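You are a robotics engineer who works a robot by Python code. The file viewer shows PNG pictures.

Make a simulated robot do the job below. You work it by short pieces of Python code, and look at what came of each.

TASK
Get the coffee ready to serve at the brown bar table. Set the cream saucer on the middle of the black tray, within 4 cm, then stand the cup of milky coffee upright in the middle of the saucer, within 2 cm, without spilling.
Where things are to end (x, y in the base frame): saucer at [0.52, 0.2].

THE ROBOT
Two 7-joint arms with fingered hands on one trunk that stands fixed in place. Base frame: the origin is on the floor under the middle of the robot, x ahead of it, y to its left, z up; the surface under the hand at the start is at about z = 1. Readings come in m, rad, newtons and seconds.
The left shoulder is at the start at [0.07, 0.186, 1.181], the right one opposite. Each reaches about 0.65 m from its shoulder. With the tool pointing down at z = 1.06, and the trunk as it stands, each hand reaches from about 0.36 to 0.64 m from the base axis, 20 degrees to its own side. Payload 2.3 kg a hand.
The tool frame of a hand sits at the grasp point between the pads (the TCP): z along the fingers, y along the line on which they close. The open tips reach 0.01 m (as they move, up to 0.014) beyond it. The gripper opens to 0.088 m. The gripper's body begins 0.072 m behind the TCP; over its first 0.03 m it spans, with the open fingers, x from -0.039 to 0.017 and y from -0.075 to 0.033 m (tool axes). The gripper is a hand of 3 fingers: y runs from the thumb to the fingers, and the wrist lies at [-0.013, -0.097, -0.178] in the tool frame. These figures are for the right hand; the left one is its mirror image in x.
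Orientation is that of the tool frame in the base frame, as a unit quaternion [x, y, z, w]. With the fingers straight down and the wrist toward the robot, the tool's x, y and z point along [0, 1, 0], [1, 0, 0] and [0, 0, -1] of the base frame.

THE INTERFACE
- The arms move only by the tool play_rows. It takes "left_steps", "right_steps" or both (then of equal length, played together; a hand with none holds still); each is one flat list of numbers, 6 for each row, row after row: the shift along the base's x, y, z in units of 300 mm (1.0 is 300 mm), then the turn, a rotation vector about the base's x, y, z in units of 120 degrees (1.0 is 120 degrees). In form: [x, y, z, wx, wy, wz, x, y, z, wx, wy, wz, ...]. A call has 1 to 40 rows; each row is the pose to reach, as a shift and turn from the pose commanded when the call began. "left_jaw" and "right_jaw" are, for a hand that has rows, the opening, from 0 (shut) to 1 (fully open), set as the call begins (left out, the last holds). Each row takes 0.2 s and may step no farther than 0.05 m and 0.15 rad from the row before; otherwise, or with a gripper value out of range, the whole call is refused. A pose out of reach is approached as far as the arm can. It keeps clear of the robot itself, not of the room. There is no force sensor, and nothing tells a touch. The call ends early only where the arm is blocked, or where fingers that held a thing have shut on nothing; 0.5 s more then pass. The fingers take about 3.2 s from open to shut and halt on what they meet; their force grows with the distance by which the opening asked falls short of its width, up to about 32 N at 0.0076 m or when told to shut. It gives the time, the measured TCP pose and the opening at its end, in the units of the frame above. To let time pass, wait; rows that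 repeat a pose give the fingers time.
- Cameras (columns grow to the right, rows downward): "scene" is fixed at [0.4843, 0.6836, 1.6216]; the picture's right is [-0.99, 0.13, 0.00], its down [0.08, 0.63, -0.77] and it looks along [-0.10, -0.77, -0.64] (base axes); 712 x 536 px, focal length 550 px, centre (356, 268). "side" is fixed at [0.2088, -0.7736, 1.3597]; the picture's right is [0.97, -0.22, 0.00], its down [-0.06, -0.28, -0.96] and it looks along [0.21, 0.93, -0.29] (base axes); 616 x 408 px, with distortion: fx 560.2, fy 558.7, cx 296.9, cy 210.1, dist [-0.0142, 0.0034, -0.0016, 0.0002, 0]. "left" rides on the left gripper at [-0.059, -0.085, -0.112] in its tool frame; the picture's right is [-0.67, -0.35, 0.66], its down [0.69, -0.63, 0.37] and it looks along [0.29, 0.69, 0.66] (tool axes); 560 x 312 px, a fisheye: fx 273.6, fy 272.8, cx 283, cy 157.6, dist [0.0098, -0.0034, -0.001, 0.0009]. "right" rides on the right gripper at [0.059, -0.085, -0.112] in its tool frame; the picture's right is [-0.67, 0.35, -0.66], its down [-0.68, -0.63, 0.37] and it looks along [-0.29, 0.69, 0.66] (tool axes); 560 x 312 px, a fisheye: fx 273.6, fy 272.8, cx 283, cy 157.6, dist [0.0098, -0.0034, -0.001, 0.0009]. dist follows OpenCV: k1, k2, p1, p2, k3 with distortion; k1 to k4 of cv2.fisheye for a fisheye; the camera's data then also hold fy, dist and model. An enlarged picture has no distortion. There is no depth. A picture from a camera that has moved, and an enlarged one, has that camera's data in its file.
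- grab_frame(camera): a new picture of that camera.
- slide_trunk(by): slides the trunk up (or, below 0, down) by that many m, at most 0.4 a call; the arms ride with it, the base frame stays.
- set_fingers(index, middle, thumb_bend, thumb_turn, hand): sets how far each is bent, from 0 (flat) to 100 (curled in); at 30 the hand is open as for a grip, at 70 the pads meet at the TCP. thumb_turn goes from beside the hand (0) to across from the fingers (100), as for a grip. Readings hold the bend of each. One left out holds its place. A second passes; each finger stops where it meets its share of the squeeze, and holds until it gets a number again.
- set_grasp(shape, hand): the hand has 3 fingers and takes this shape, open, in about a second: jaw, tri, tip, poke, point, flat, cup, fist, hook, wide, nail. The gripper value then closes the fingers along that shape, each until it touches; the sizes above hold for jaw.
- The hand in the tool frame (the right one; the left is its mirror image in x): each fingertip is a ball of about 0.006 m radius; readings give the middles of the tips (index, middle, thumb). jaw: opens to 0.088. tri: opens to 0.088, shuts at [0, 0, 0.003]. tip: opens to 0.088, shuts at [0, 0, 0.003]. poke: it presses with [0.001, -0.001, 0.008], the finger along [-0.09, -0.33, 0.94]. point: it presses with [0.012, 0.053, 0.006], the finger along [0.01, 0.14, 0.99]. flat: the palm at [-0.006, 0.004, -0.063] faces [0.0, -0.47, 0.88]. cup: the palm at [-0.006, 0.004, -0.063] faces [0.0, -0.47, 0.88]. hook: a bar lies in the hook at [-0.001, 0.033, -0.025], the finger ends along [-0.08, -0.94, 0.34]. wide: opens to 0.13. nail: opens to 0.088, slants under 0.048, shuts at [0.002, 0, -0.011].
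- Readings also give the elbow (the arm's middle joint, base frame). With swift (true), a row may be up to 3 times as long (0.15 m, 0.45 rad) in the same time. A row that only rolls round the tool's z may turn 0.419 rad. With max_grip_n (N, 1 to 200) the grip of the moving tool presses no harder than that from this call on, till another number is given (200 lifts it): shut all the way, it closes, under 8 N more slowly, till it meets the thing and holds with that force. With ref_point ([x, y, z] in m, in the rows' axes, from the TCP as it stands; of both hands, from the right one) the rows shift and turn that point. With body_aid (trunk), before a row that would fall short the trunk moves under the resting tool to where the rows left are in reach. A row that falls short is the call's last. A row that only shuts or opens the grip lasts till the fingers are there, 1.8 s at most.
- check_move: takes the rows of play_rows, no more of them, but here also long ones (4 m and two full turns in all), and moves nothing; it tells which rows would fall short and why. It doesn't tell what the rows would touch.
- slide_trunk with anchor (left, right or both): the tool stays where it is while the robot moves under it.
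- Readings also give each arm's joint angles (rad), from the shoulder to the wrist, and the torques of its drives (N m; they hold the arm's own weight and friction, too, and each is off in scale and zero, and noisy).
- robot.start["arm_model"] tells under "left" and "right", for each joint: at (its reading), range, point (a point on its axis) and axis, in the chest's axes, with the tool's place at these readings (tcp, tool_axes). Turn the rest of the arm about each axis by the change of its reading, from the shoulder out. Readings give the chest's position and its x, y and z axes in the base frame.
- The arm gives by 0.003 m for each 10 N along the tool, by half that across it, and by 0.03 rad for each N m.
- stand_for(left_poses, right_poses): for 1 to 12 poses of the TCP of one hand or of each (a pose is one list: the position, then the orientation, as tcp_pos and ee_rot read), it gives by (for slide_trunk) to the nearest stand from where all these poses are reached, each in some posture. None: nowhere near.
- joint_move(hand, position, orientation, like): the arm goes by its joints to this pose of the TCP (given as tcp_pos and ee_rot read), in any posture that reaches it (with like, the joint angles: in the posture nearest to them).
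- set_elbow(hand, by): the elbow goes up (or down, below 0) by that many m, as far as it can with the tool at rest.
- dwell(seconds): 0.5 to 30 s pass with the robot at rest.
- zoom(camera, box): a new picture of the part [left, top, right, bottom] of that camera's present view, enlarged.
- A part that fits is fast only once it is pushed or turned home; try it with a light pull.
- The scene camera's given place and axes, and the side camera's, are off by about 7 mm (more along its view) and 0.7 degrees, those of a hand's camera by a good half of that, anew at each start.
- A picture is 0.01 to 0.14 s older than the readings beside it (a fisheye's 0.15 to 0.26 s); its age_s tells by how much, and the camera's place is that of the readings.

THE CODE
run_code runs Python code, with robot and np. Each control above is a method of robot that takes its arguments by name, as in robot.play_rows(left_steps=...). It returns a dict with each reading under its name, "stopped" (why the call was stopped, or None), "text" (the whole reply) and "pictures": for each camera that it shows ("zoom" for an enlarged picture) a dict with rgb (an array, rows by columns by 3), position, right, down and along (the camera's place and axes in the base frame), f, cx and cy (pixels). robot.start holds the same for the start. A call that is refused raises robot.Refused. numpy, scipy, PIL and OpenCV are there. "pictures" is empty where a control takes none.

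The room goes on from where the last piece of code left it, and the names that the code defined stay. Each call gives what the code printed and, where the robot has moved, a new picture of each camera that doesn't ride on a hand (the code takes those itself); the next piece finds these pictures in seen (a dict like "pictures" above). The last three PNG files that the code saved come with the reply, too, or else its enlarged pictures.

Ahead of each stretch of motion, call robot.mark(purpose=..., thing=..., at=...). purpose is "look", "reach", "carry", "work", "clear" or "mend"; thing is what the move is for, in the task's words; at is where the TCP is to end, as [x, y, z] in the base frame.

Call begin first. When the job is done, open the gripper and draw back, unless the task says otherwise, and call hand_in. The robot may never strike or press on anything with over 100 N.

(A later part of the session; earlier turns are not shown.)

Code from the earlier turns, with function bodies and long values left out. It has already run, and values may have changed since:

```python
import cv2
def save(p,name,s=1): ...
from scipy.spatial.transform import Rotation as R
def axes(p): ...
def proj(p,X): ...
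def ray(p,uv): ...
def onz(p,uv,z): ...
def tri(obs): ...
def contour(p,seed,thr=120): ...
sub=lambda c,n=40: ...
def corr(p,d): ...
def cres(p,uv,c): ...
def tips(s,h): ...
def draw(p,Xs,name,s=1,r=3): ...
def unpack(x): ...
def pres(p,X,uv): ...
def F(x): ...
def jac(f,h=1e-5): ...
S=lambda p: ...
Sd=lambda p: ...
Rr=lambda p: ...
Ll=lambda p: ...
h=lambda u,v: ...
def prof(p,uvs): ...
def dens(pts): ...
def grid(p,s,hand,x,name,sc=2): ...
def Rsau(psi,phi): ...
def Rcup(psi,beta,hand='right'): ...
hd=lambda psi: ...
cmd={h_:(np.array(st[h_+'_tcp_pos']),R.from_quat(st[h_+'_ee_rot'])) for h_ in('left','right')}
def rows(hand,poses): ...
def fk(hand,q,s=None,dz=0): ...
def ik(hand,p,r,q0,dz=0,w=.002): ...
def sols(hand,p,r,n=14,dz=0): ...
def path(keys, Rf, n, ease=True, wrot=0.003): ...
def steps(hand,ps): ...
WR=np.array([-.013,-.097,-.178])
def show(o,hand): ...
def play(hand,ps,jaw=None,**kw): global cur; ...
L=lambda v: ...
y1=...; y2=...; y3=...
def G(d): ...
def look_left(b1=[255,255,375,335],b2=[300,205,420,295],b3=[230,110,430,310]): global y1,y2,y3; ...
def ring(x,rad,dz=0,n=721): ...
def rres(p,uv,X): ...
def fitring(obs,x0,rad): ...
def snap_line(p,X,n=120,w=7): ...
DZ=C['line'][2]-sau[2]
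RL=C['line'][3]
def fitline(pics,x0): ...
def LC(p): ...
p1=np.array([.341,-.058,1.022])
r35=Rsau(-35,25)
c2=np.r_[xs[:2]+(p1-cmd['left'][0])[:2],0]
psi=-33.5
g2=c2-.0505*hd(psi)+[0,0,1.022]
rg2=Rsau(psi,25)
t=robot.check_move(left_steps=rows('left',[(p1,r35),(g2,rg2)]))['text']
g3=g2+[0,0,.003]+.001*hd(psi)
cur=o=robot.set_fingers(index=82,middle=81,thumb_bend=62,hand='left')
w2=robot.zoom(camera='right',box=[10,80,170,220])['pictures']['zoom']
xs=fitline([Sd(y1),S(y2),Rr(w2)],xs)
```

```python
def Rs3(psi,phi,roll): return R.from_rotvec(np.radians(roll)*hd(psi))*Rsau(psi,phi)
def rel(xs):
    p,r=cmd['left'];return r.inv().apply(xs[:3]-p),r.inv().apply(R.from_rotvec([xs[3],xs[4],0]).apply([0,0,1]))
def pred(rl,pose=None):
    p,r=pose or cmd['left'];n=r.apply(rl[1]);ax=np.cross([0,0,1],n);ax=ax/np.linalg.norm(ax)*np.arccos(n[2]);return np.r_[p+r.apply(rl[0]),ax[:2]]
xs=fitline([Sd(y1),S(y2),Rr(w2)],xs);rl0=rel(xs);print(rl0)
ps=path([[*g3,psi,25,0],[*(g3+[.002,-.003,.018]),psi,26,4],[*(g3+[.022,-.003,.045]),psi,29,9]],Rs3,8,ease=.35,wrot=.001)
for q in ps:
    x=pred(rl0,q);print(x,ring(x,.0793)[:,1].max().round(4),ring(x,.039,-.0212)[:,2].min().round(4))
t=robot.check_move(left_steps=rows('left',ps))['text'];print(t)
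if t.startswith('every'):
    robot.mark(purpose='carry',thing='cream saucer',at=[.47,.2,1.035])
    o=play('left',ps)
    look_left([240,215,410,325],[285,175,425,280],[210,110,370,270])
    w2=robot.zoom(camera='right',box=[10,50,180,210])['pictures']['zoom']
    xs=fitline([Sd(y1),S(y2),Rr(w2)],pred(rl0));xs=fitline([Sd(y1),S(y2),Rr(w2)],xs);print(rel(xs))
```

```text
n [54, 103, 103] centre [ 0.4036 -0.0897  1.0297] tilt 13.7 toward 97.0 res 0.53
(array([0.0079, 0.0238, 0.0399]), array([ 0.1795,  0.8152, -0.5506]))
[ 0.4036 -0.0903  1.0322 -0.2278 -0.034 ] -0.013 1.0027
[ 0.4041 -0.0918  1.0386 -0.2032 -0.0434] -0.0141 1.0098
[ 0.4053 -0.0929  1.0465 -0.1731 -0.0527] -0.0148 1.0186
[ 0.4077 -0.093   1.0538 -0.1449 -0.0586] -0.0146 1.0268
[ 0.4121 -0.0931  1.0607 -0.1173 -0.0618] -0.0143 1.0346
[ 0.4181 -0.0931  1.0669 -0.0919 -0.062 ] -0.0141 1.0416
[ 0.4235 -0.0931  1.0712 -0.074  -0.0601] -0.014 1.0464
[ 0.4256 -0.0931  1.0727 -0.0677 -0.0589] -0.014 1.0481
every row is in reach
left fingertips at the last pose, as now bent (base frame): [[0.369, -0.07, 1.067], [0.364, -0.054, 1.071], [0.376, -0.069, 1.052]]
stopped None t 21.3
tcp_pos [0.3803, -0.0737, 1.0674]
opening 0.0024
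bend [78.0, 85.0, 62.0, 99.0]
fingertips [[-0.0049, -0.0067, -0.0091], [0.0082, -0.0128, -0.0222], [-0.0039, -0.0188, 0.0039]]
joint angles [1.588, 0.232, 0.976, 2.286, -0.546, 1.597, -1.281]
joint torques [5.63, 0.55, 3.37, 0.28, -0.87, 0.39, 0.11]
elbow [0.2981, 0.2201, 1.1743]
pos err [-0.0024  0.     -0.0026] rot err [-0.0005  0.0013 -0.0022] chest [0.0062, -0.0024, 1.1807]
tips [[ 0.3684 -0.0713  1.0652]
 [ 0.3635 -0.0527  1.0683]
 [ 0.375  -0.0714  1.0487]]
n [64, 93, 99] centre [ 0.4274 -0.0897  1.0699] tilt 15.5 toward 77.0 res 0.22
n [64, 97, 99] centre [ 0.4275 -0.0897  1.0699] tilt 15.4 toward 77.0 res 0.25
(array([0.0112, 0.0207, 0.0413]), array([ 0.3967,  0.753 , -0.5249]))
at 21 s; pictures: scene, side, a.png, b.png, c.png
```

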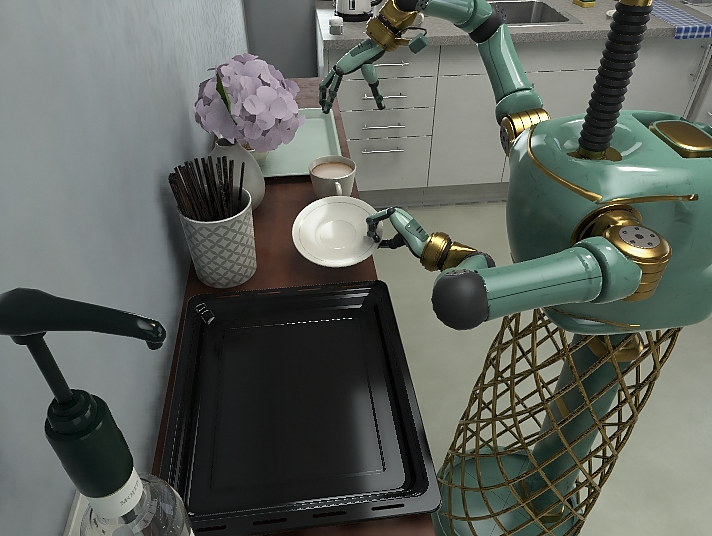

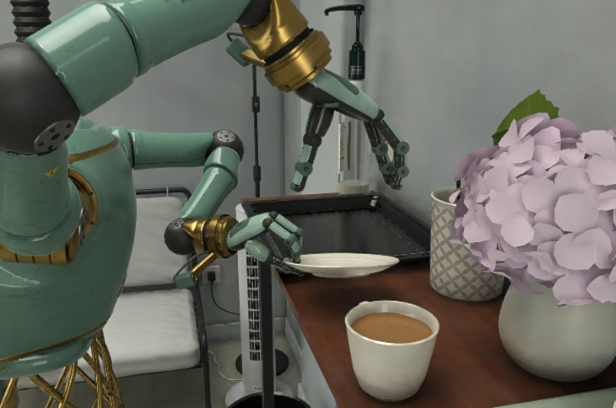

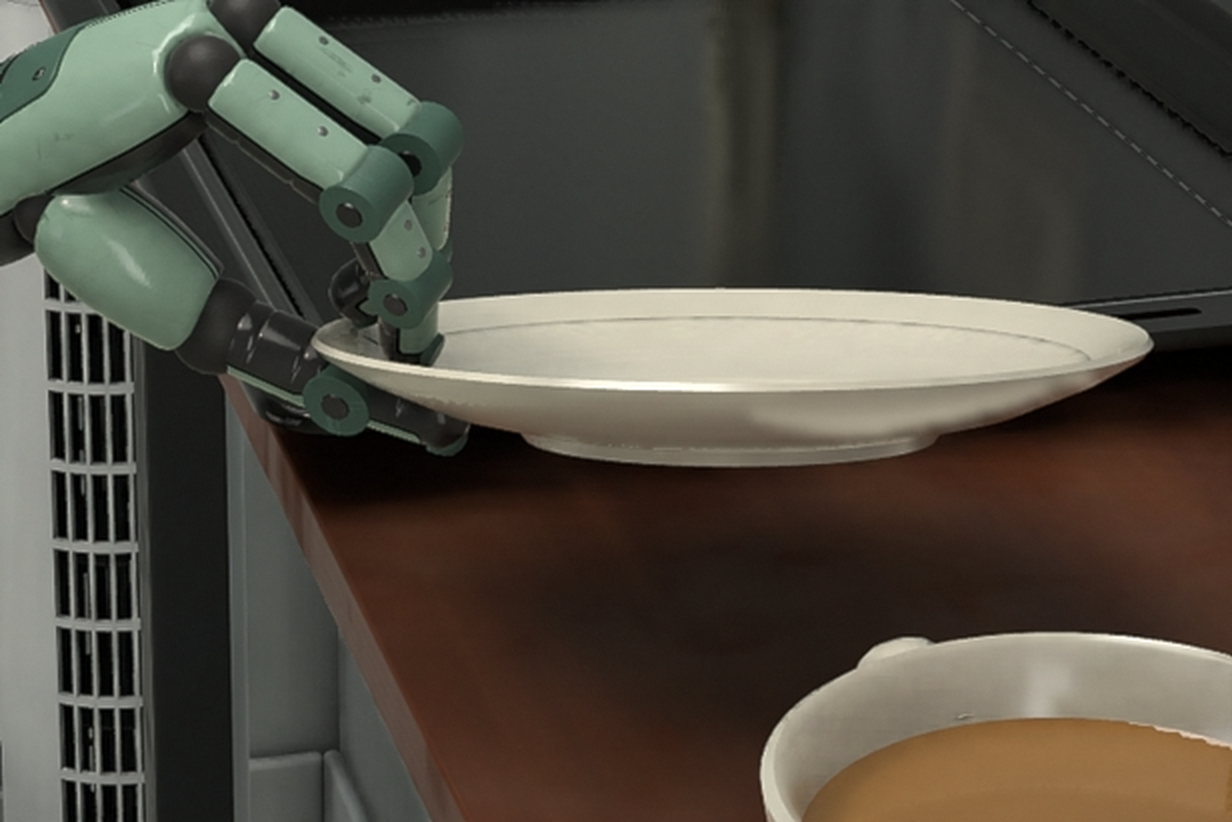

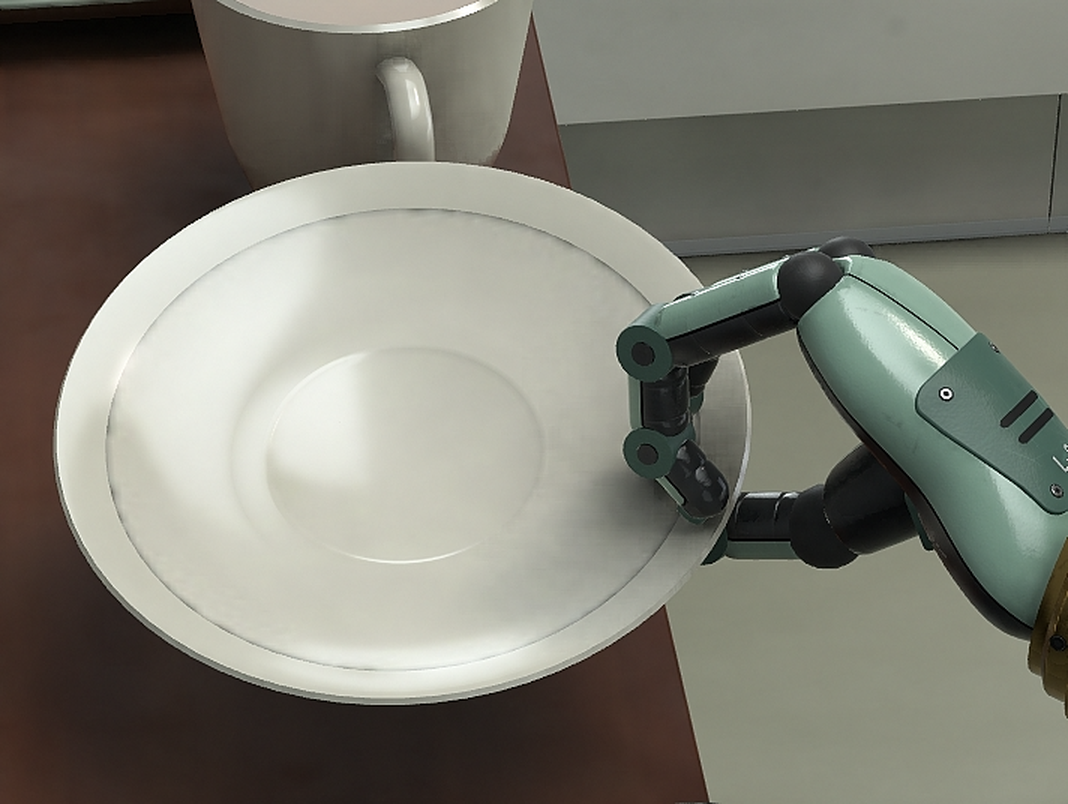

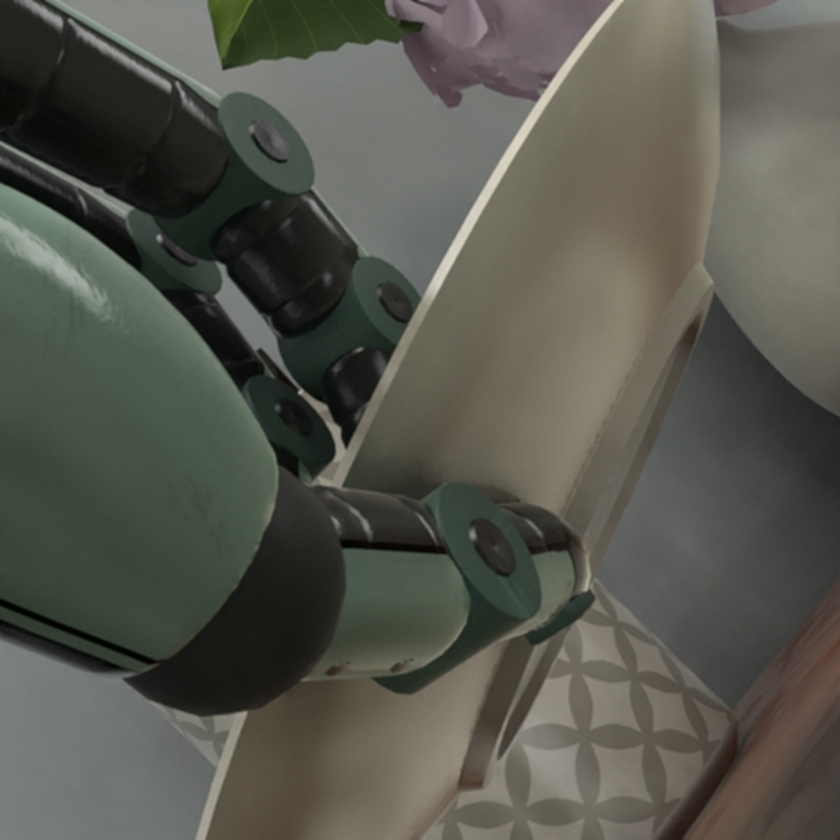

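```python
old=y3['rgb'].astype(float)
y3=robot.zoom(camera='left',box=[210,110,370,270]);print(y3.get('time'));y3=y3['pictures']['zoom']
print('diff',np.abs(cv2.GaussianBlur(old-y3['rgb'],(0,0),2)).max())
y1=robot.zoom(camera='side',box=[240,215,410,325])['pictures']['zoom'];y2=robot.zoom(camera='scene',box=[285,175,425,280])['pictures']['zoom'];w2=robot.zoom(camera='right',box=[10,50,180,210])['pictures']['zoom']
xs=fitline([Sd(y1),S(y2),Rr(w2)],xs);rl1=rel(xs);print(rl1)
# rough hand hull in the tool frame (right hand; mirror x for left)
def hull(hand):
    ax=np.array([0,.6,.8]);u=np.array([1.,0,0]);v=np.cross(ax,u);P=[]
    for s_,ra in[(0,.03),(.03,.033),(.05,.029),(.066,.0355),(.078,.0355),(.089,.033)]:
        P+=[WR+s_*ax+ra*(np.cos(a)*u+np.sin(a)*v) for a in np.linspace(0,2*np.pi,48)]
    cp=np.array([.059,-.085,-.112]);al=np.array([-.29,.69,.66]);rt=np.array([-.67,.35,-.66]);dn=np.array([-.68,-.63,.37])
    P+=[cp+a*al+b*rt+e*dn for a in(.003,-.035) for b in(-.011,.011) for e in(-.011,.011)]
    P+=[[x,y,z] for x in(-.03,-.01,.01) for y,z in[(-.055,-.092),(-.048,-.086),(-.038,-.079)]]+[[0,-.036,-.06],[0,-.034,-.04]]
    P=np.array(P);return P*[-1 if hand=='left' else 1,1,1]
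def trayclear(hand,pose):
    P=pose[0]+pose[1].apply(hull(hand));best=1
    for lo,hi in[([.353,-.003,.96],[.375,.398,1.025]),([.353,-.003,.96],[.68,.02,1.025]),([.365,-1,.96],[.72,.6,1.004])]:
        d=np.maximum(np.array(lo)-P,P-np.array(hi));best=min(best,np.where(d.max(1)>0,np.linalg.norm(np.maximum(d,0),axis=1),d.max(1)).min())
    return round(float(best),4)
th_t=np.array(o['left_fingertips'][2])
for ps_ in(0,-10,-20):
  for ph in(36,40,44):
    for ro in(10,20):
        Q=Rs3(ps_,ph,ro);x=pred(rl1,(np.zeros(3),Q));lo=ring(x,.039,-.0212)[:,2].min();thz=Q.apply(th_t)[2]-.008+.0015
        p_=np.array([.52-x[0],.2-x[1],1.004-min(lo,thz)])
        print(ps_,ph,ro,p_,'tilt',np.degrees(x[3:]).round(1),'foot',round(lo+p_[2],4),'thumb',round(thz+p_[2],4),'clear',trayclear('left',(p_,Q)),'clear at thumb down',trayclear('left',(np.r_[p_[:2],1.005-thz],Q)))
```

```text
None
diff 3.8590553132891396
n [62, 97, 99] centre [ 0.4275 -0.0897  1.0699] tilt 15.4 toward 77.0 res 0.25
(array([0.0112, 0.0207, 0.0414]), array([ 0.3964,  0.7533, -0.5248]))
0 36 10 [0.4743 0.1876 1.0391] tilt [-13.4   1.1] foot 1.004 thumb 1.0147 clear 0.008 clear at thumb down 0.0008
0 36 20 [0.4743 0.1869 1.0308] tilt [-3.4  1. ] foot 1.004 thumb 1.0065 clear 0.0013 clear at thumb down 0.0011
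0 40 10 [0.475  0.1871 1.0427] tilt [-13.4   4.8] foot 1.004 thumb 1.0189 clear 0.0139 clear at thumb down 0.006
0 40 20 [0.475  0.1858 1.0353] tilt [-3.4  4.7] foot 1.004 thumb 1.0115 clear 0.0112 clear at thumb down 0.0064
0 44 10 [0.4758 0.1865 1.0467] tilt [-13.5   8.5] foot 1.004 thumb 1.0236 clear 0.0184 clear at thumb down 0.0118
0 44 20 [0.4758 0.1847 1.0402] tilt [-3.6  8.4] foot 1.004 thumb 1.0172 clear 0.0112 clear at thumb down 0.0095
-10 36 10 [0.4729 0.1957 1.0391] tilt [-13.    3.4] foot 1.004 thumb 1.0147 clear 0.0079 clear at thumb down -0.0011
-10 36 20 [0.4728 0.195  1.0308] tilt [-3.1  1.6] foot 1.004 thumb 1.0065 clear 0.0007 clear at thumb down -0.0003
-10 40 10 [0.4734 0.1951 1.0427] tilt [-12.4   7. ] foot 1.004 thumb 1.0189 clear 0.0199 clear at thumb down 0.006
-10 40 20 [0.4732 0.1938 1.0353] tilt [-2.6  5.2] foot 1.004 thumb 1.0115 clear 0.013 clear at thumb down 0.0064
-10 44 10 [0.4742 0.1944 1.0467] tilt [-11.8  10.7] foot 1.004 thumb 1.0236 clear 0.0262 clear at thumb down 0.0138
-10 44 20 [0.4739 0.1926 1.0402] tilt [-2.1  8.9] foot 1.004 thumb 1.0172 clear 0.0227 clear at thumb down 0.0138
-20 36 10 [0.4729 0.204  1.0391] tilt [-12.2   5.6] foot 1.004 thumb 1.0147 clear 0.0079 clear at thumb down -0.0018
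-20 36 20 [0.4726 0.2033 1.0308] tilt [-2.8  2.1] foot 1.004 thumb 1.0065 clear 0.0004 clear at thumb down -0.0011
-20 40 10 [0.4733 0.2033 1.0427] tilt [-11.    9.1] foot 1.004 thumb 1.0189 clear 0.0199 clear at thumb down 0.006
-20 40 20 [0.4728 0.202  1.0353] tilt [-1.6  5.6] foot 1.004 thumb 1.0115 clear 0.0129 clear at thumb down 0.0064
-20 44 10 [0.4739 0.2025 1.0467] tilt [-9.8 12.6] foot 1.004 thumb 1.0236 clear 0.0295 clear at thumb down 0.0138
-20 44 20 [0.4733 0.2007 1.0402] tilt [-0.5  9.1] foot 1.004 thumb 1.0172 clear 0.026 clear at thumb down 0.0138
at 21 s; pictures: 102_zoom.png, 103_zoom.png, 104_zoom.png
```

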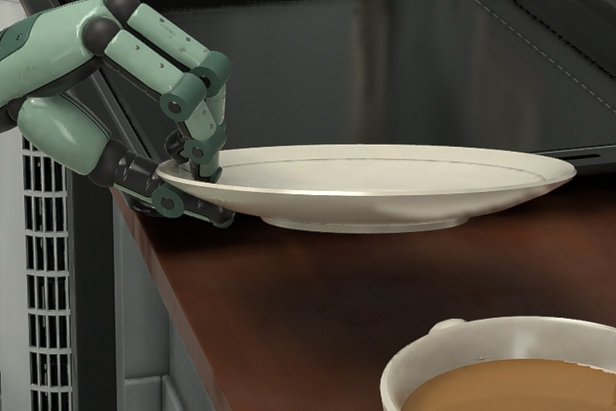

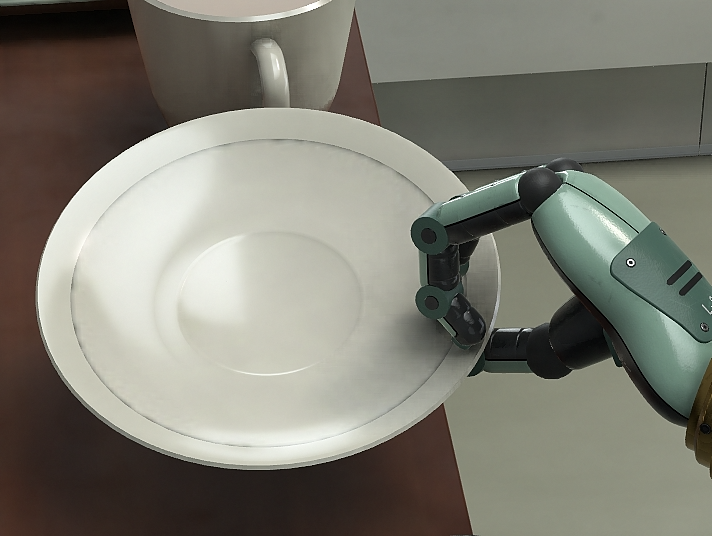

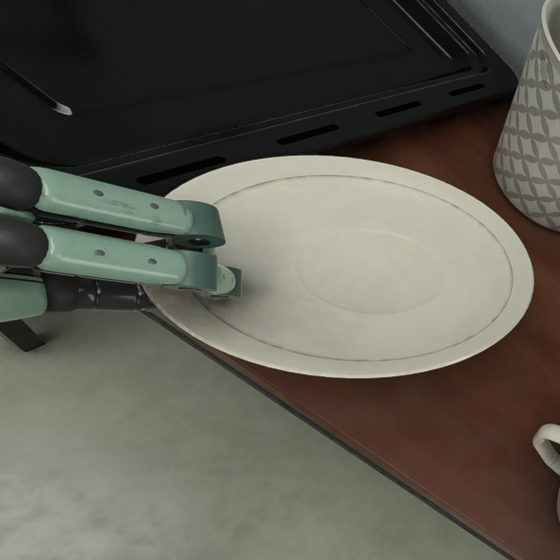

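```python
ps=path([[*cmd['left'][0],psi,29,9],[.392,-.04,1.088,-31,30,11],[.425,.07,1.095,-25,34,15],[.466,.18,1.08,-19,39,18],[.474,.199,1.056,-18,41,18]],Rs3,18,ease=.3,wrot=.001)
print(steps('left',ps),[trayclear('left',q) for q in ps]);print([ring(pred(rl1,q),.039,-.0212)[:,2].min().round(3) for q in ps])
t=robot.check_move(left_steps=rows('left',ps+[(np.array([.474,.199,1.032]),ps[-1][1])]))['text'];print(t)
if t.startswith('every'):
    robot.mark(purpose='carry',thing='cream saucer',at=[.474,.199,1.035])
    o=play('left',ps)
    look_left([250,170,420,280],[205,300,405,450],[210,110,370,270])
    xs=fitline([Sd(y1),S(y2)],pred(rl1));xs=fitline([Sd(y1),S(y2)],xs);print(rel(xs))
```

```text
(np.float64(0.023082194687356932), 0.031214002689493942) [0.0544, 0.0534, 0.054, 0.0548, 0.0574, 0.0598, 0.0618, 0.0633, 0.0644, 0.0653, 0.0659, 0.0595, 0.0524, 0.0458, 0.0399, 0.0321, 0.0272, 0.0259]
[np.float64(1.041), np.float64(1.047), np.float64(1.054), np.float64(1.059), np.float64(1.061), np.float64(1.063), np.float64(1.064), np.float64(1.065), np.float64(1.066), np.float64(1.065), np.float64(1.064), np.float64(1.061), np.float64(1.057), np.float64(1.052), np.float64(1.046), np.float64(1.034), np.float64(1.025), np.float64(1.022)]
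every row is in reach
left fingertips at the last pose, as now bent (base frame): [[0.46, 0.199, 1.031], [0.45, 0.214, 1.038], [0.463, 0.204, 1.014]]
stopped None t 25.9
tcp_pos [0.4711, 0.1992, 1.0547]
opening 0.0023
bend [78.0, 85.0, 63.0, 99.0]
fingertips [[-0.0049, -0.0067, -0.0091], [0.0082, -0.0128, -0.0222], [-0.0044, -0.0185, 0.0038]]
joint angles [2.075, 1.232, 0.574, 2.231, -0.684, 0.777, -1.201]
joint torques [4.83, -2.09, 3.6, 0.03, -0.47, 0.68, 0.09]
elbow [0.155, 0.4009, 1.2026]
pos err [-0.0029  0.0002 -0.0013] rot err [-0.0038 -0.0043 -0.0048] chest [0.0051, -0.0004, 1.1798]
tips [[0.4589 0.198  1.054 ]
 [0.4492 0.2131 1.0617]
 [0.4627 0.2029 1.0376]]
n [49, 102] centre [0.5208 0.1973 1.0495] tilt 7.9 toward 29.0 res 0.08
n [49, 102] centre [0.5208 0.1973 1.0495] tilt 7.9 toward 29.0 res 0.08
(array([0.0102, 0.0219, 0.0406]), array([ 0.4029,  0.7485, -0.5268]))
at 26 s; pictures: scene, side, a.png, b.png, c.png
```

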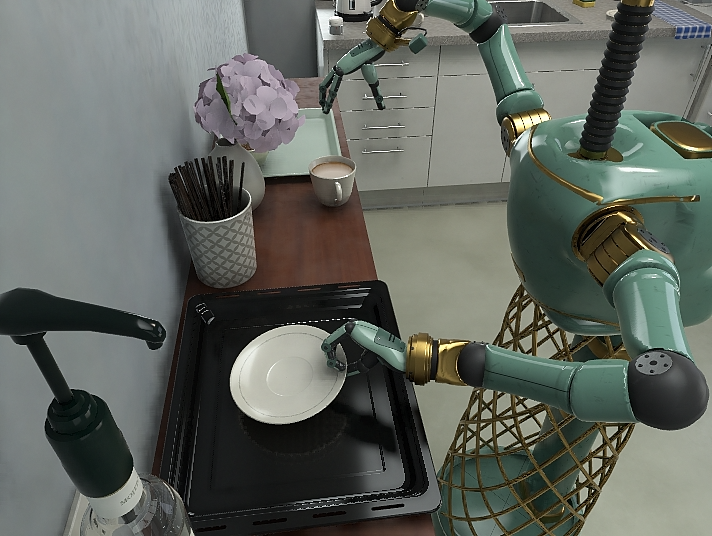

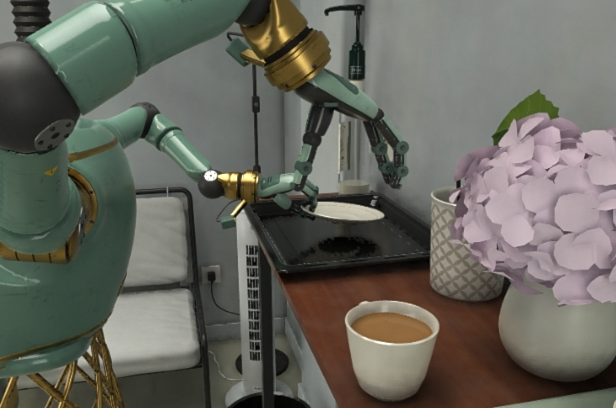

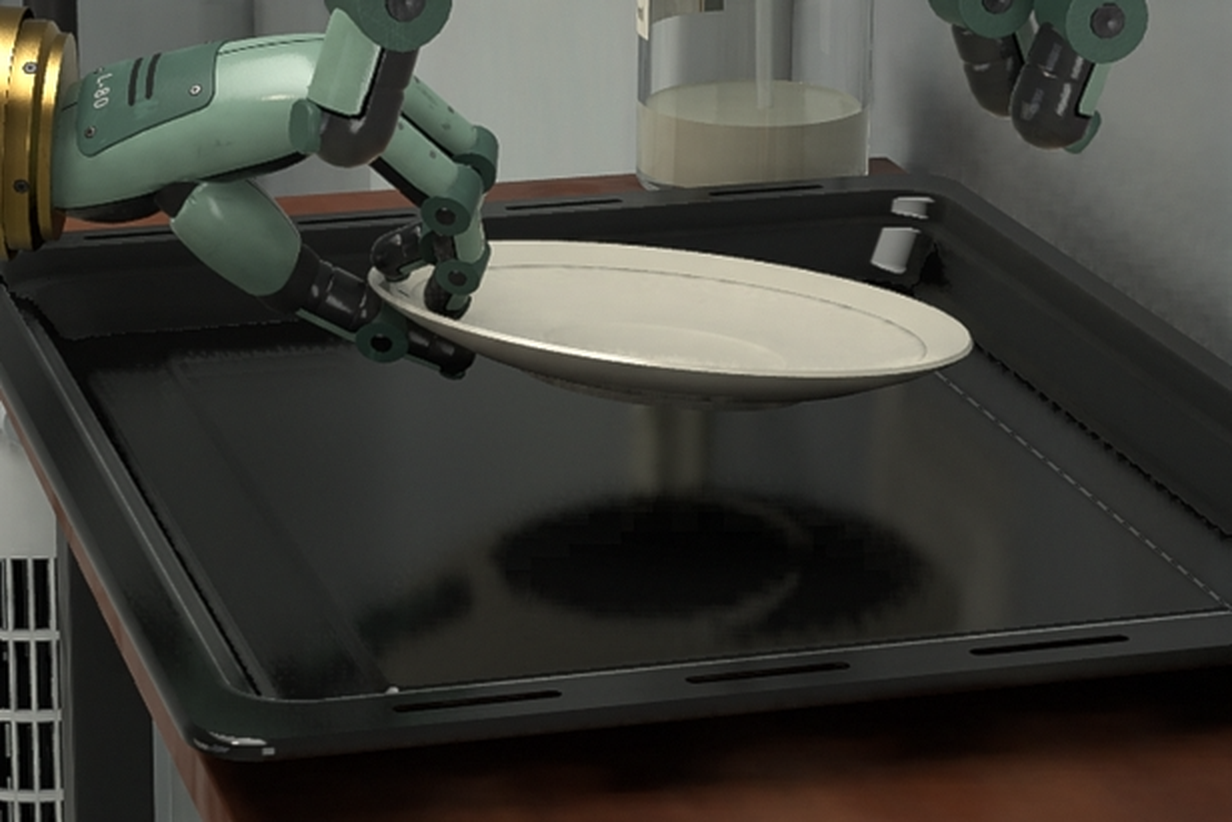

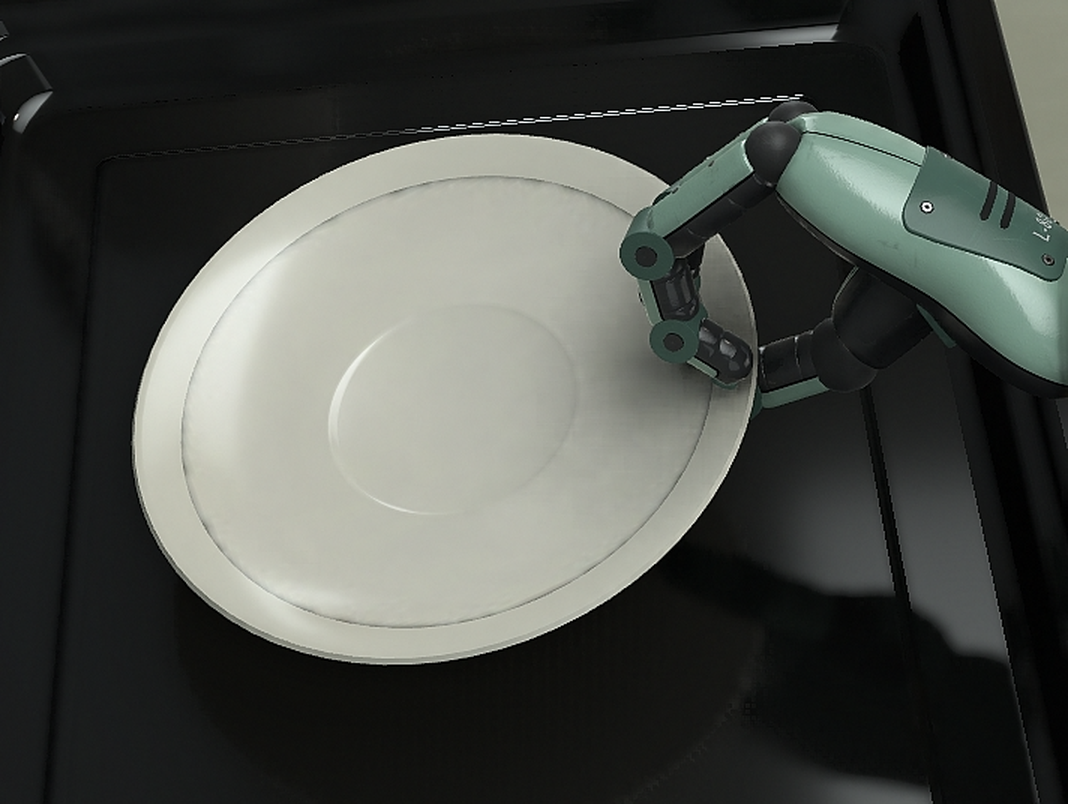

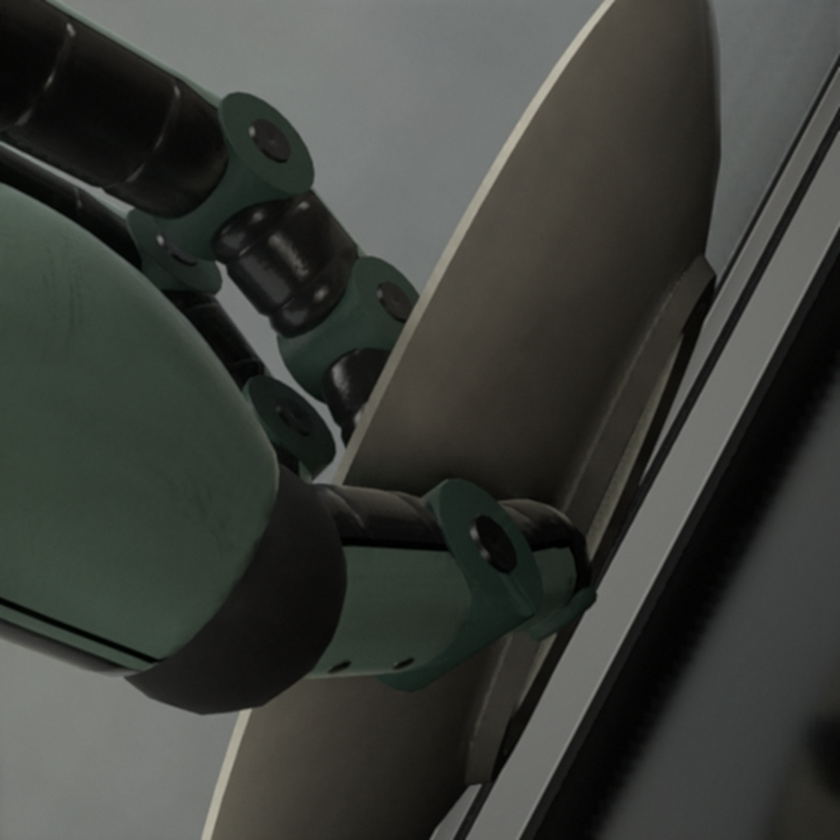

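```python
rl1=rel(xs)
ps=path([[*cmd['left'][0],-18,41,18],[.475,.201,1.033,-18,41,18]],Rs3,5,ease=.5)
print([trayclear('left',q) for q in ps])
o=play('left',ps)
look_left([250,180,420,290],[205,310,405,460],[210,110,370,270])
xs=fitline([Sd(y1),S(y2)],pred(rl1));xs=fitline([Sd(y1),S(y2)],xs);low=ring(xs,.039,-.0212)[:,2].min();print(rel(xs),low)
if low<1.008:
    robot.mark(purpose='clear',thing='cream saucer',at=[.43,.205,1.04])
    cur=o=robot.set_fingers(index=58,middle=58,hand='left');show(o,'left')
    look_left([250,180,420,290],[205,310,405,460],[210,110,370,270])
    xs=fitline([Sd(y1),S(y2)],xs);xs=fitline([Sd(y1),S(y2)],xs);print(ring(xs,.039,-.0212)[:,2].min())
```

```text
[0.0252, 0.0244, 0.0206, 0.0149, 0.0127]
stopped None t 27.2
tcp_pos [0.4716, 0.2021, 1.0319]
opening 0.0021
bend [78.0, 85.0, 63.0, 99.0]
fingertips [[-0.0049, -0.0067, -0.0091], [0.0082, -0.0128, -0.0222], [-0.0044, -0.0185, 0.0038]]
joint angles [1.963, 1.196, 0.581, 2.175, -0.796, 0.833, -1.112]
joint torques [4.41, -0.72, 3.38, 0.28, -0.43, 0.6, 0.08]
elbow [0.1671, 0.3932, 1.2018]
pos err [-0.0034  0.0011 -0.0011] rot err [-0.0055 -0.0023 -0.0038] chest [0.0052, -0.0004, 1.1799]
tips [[0.4594 0.2009 1.0312]
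 [0.4497 0.216  1.039 ]
 [0.4631 0.2058 1.0149]]
n [50, 101] centre [0.5216 0.199  1.0283] tilt 6.3 toward 24.0 res 0.09
n [49, 101] centre [0.5216 0.199  1.0283] tilt 6.3 toward 24.0 res 0.08
(array([0.0104, 0.0232, 0.0394]), array([ 0.3769,  0.7494, -0.5444])) 1.0029492637369803
stopped None t 28.5
tcp_pos [0.4716, 0.2021, 1.032]
opening 0.0228
bend [59.0, 58.0, 64.0, 100.0]
fingertips [[-0.0092, 0.0184, 0.0017], [0.0081, 0.0182, 0.004], [0.0026, -0.0174, 0.004]]
joint angles [1.96, 1.194, 0.581, 2.171, -0.799, 0.833, -1.108]
joint torques [3.87, -1.71, 3.14, 0.1, -0.3, 0.54, 0.12]
elbow [0.1671, 0.3932, 1.2018]
pos err [-0.0034  0.0011 -0.001 ] rot err [-0.0038 -0.0043 -0.0048] chest [0.0046, -0.0004, 1.1799]
tips [[0.4803 0.1859 1.0414]
 [0.4871 0.2015 1.0451]
 [0.466  0.2117 1.0178]]
n [65, 84] centre [0.5253 0.1964 1.0293] tilt 7.9 toward -19.0 res 0.27
n [64, 106] centre [0.5256 0.1961 1.0293] tilt 8.6 toward -19.0 res 0.3
1.0025498796903876
at 29 s; pictures: scene, side, a.png, b.png, c.png
```

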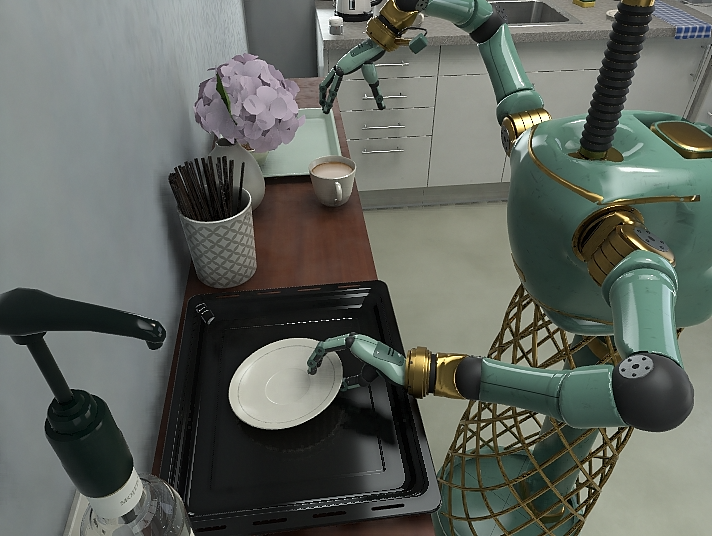

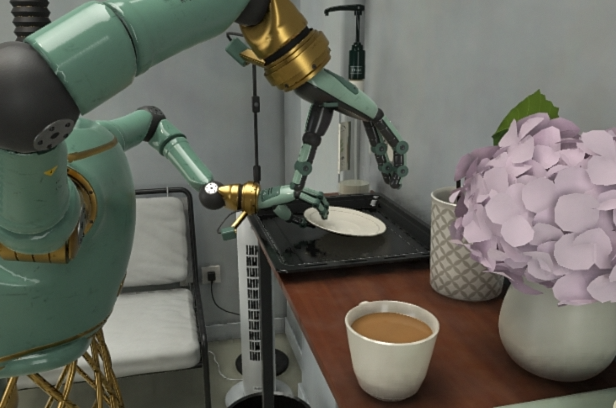

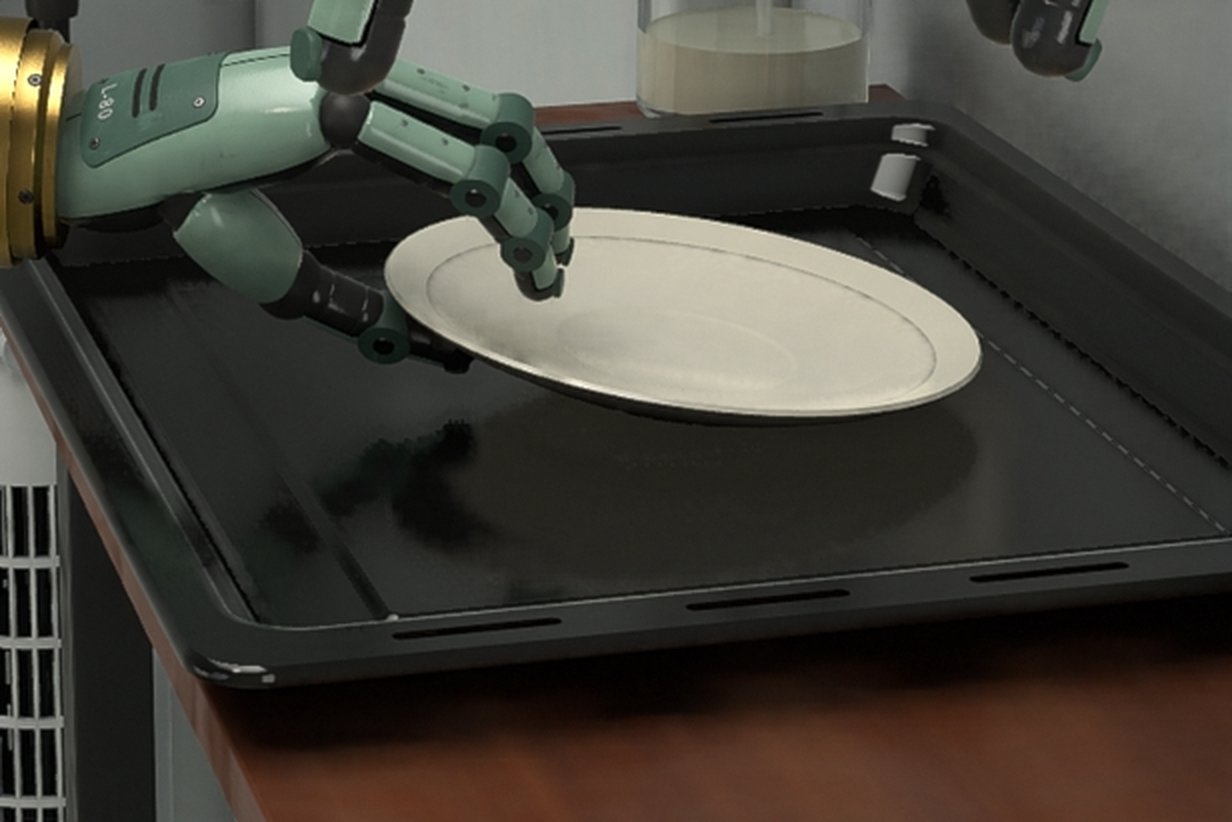

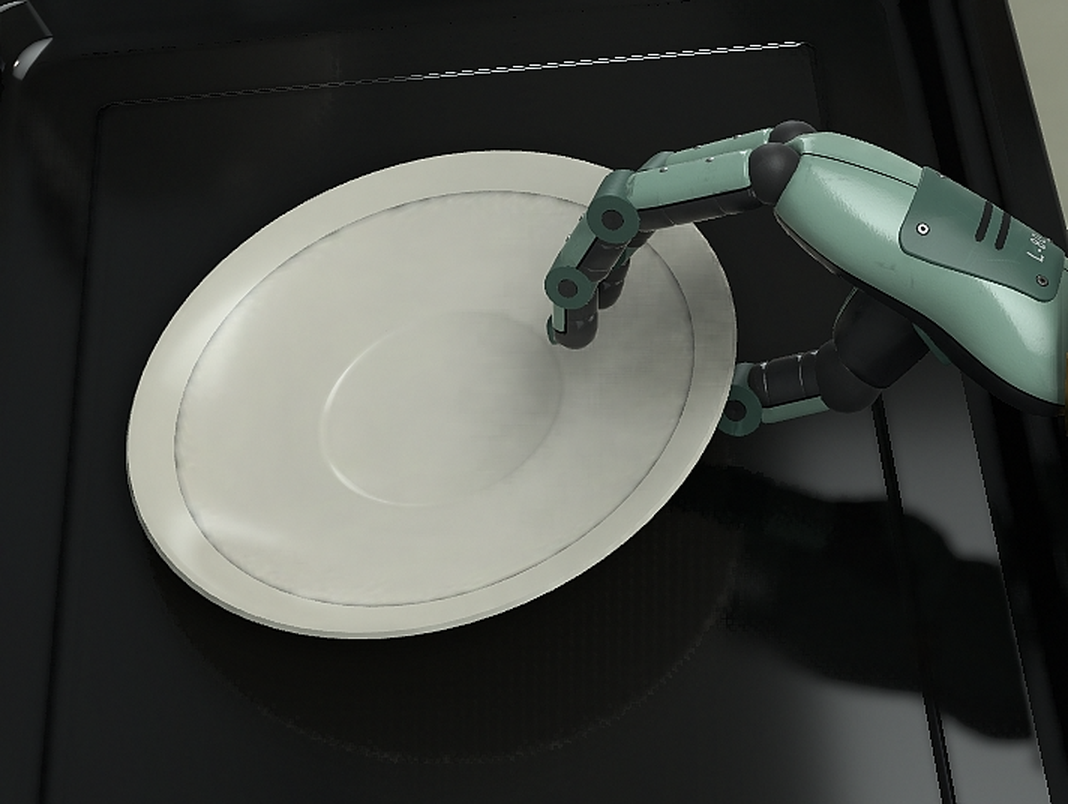

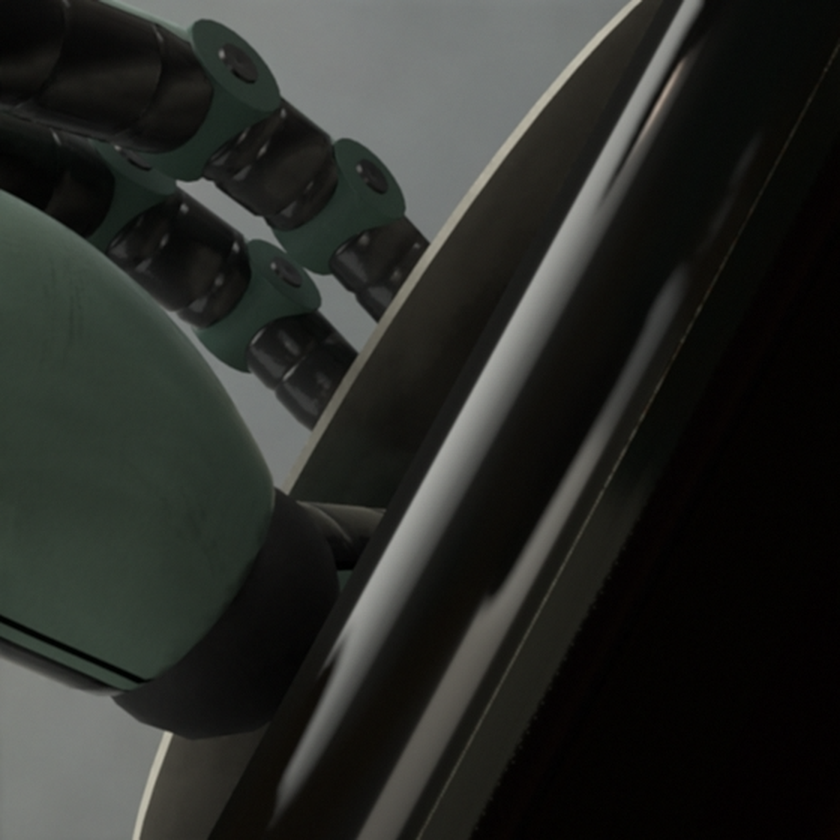

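```python
p0=cmd['left'][0]
ps=path([[*p0,-18,41,18],[*(p0-.012*hd(-15)+[0,0,-.002]),-18,42,18],[*(p0-.034*hd(-15)+[0,0,.001]),-18,43,17]],Rs3,5,ease=.3,wrot=.001)
print([trayclear('left',q) for q in ps])
robot.mark(purpose='clear',thing='cream saucer',at=L(ps[-1][0]))
o=play('left',ps)
look_left([240,180,410,290],[205,310,405,460],[210,110,370,270])
def find_saucer(x0):
    best=None
    for dx in np.arange(-.04,.011,.003):
      for dy in (-.003,0,.003):
        x=np.array(x0)+[dx,-dx*.27+dy,0,0,0];n=len(snap_line(S(y2),ring(x,RL,DZ),n=40,w=5))
        if best is None or n>best[0]:best=(n,x)
    x=fitline([Sd(y1),S(y2)],best[1]);return fitline([Sd(y1),S(y2)],x)
xs=find_saucer([.523,.197,1.0243,0,0])
```

```text
[0.0125, 0.0142, 0.0162, 0.0213, 0.0205]
stopped None t 30.6
tcp_pos [0.4393, 0.2099, 1.0323]
opening 0.0217
bend [57.0, 57.0, 60.0, 100.0]
fingertips [[-0.006, 0.0201, 0.0026], [0.0092, 0.0201, 0.0029], [-0.0016, -0.0161, 0.002]]
joint angles [2.079, 1.379, 0.494, 2.316, -0.757, 0.759, -1.251]
joint torques [2.75, -2.12, 2.82, 0.62, -0.28, 0.33, 0.11]
elbow [0.1251, 0.406, 1.1865]
pos err [-0.0029  0.0001 -0.0017] rot err [-0.0014 -0.0051  0.0003] chest [0.0041, 0.0006, 1.1813]
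tips [[0.4512 0.196  1.043 ]
 [0.4558 0.2099 1.0472]
 [0.431  0.215  1.0192]]
n [71, 113] centre [0.5257 0.1986 1.024 ] tilt 0.2 toward -101.0 res 0.1
n [71, 113] centre [0.5257 0.1986 1.024 ] tilt 0.2 toward -101.0 res 0.1
at 31 s; pictures: scene, side, a.png, b.png, c.png
```

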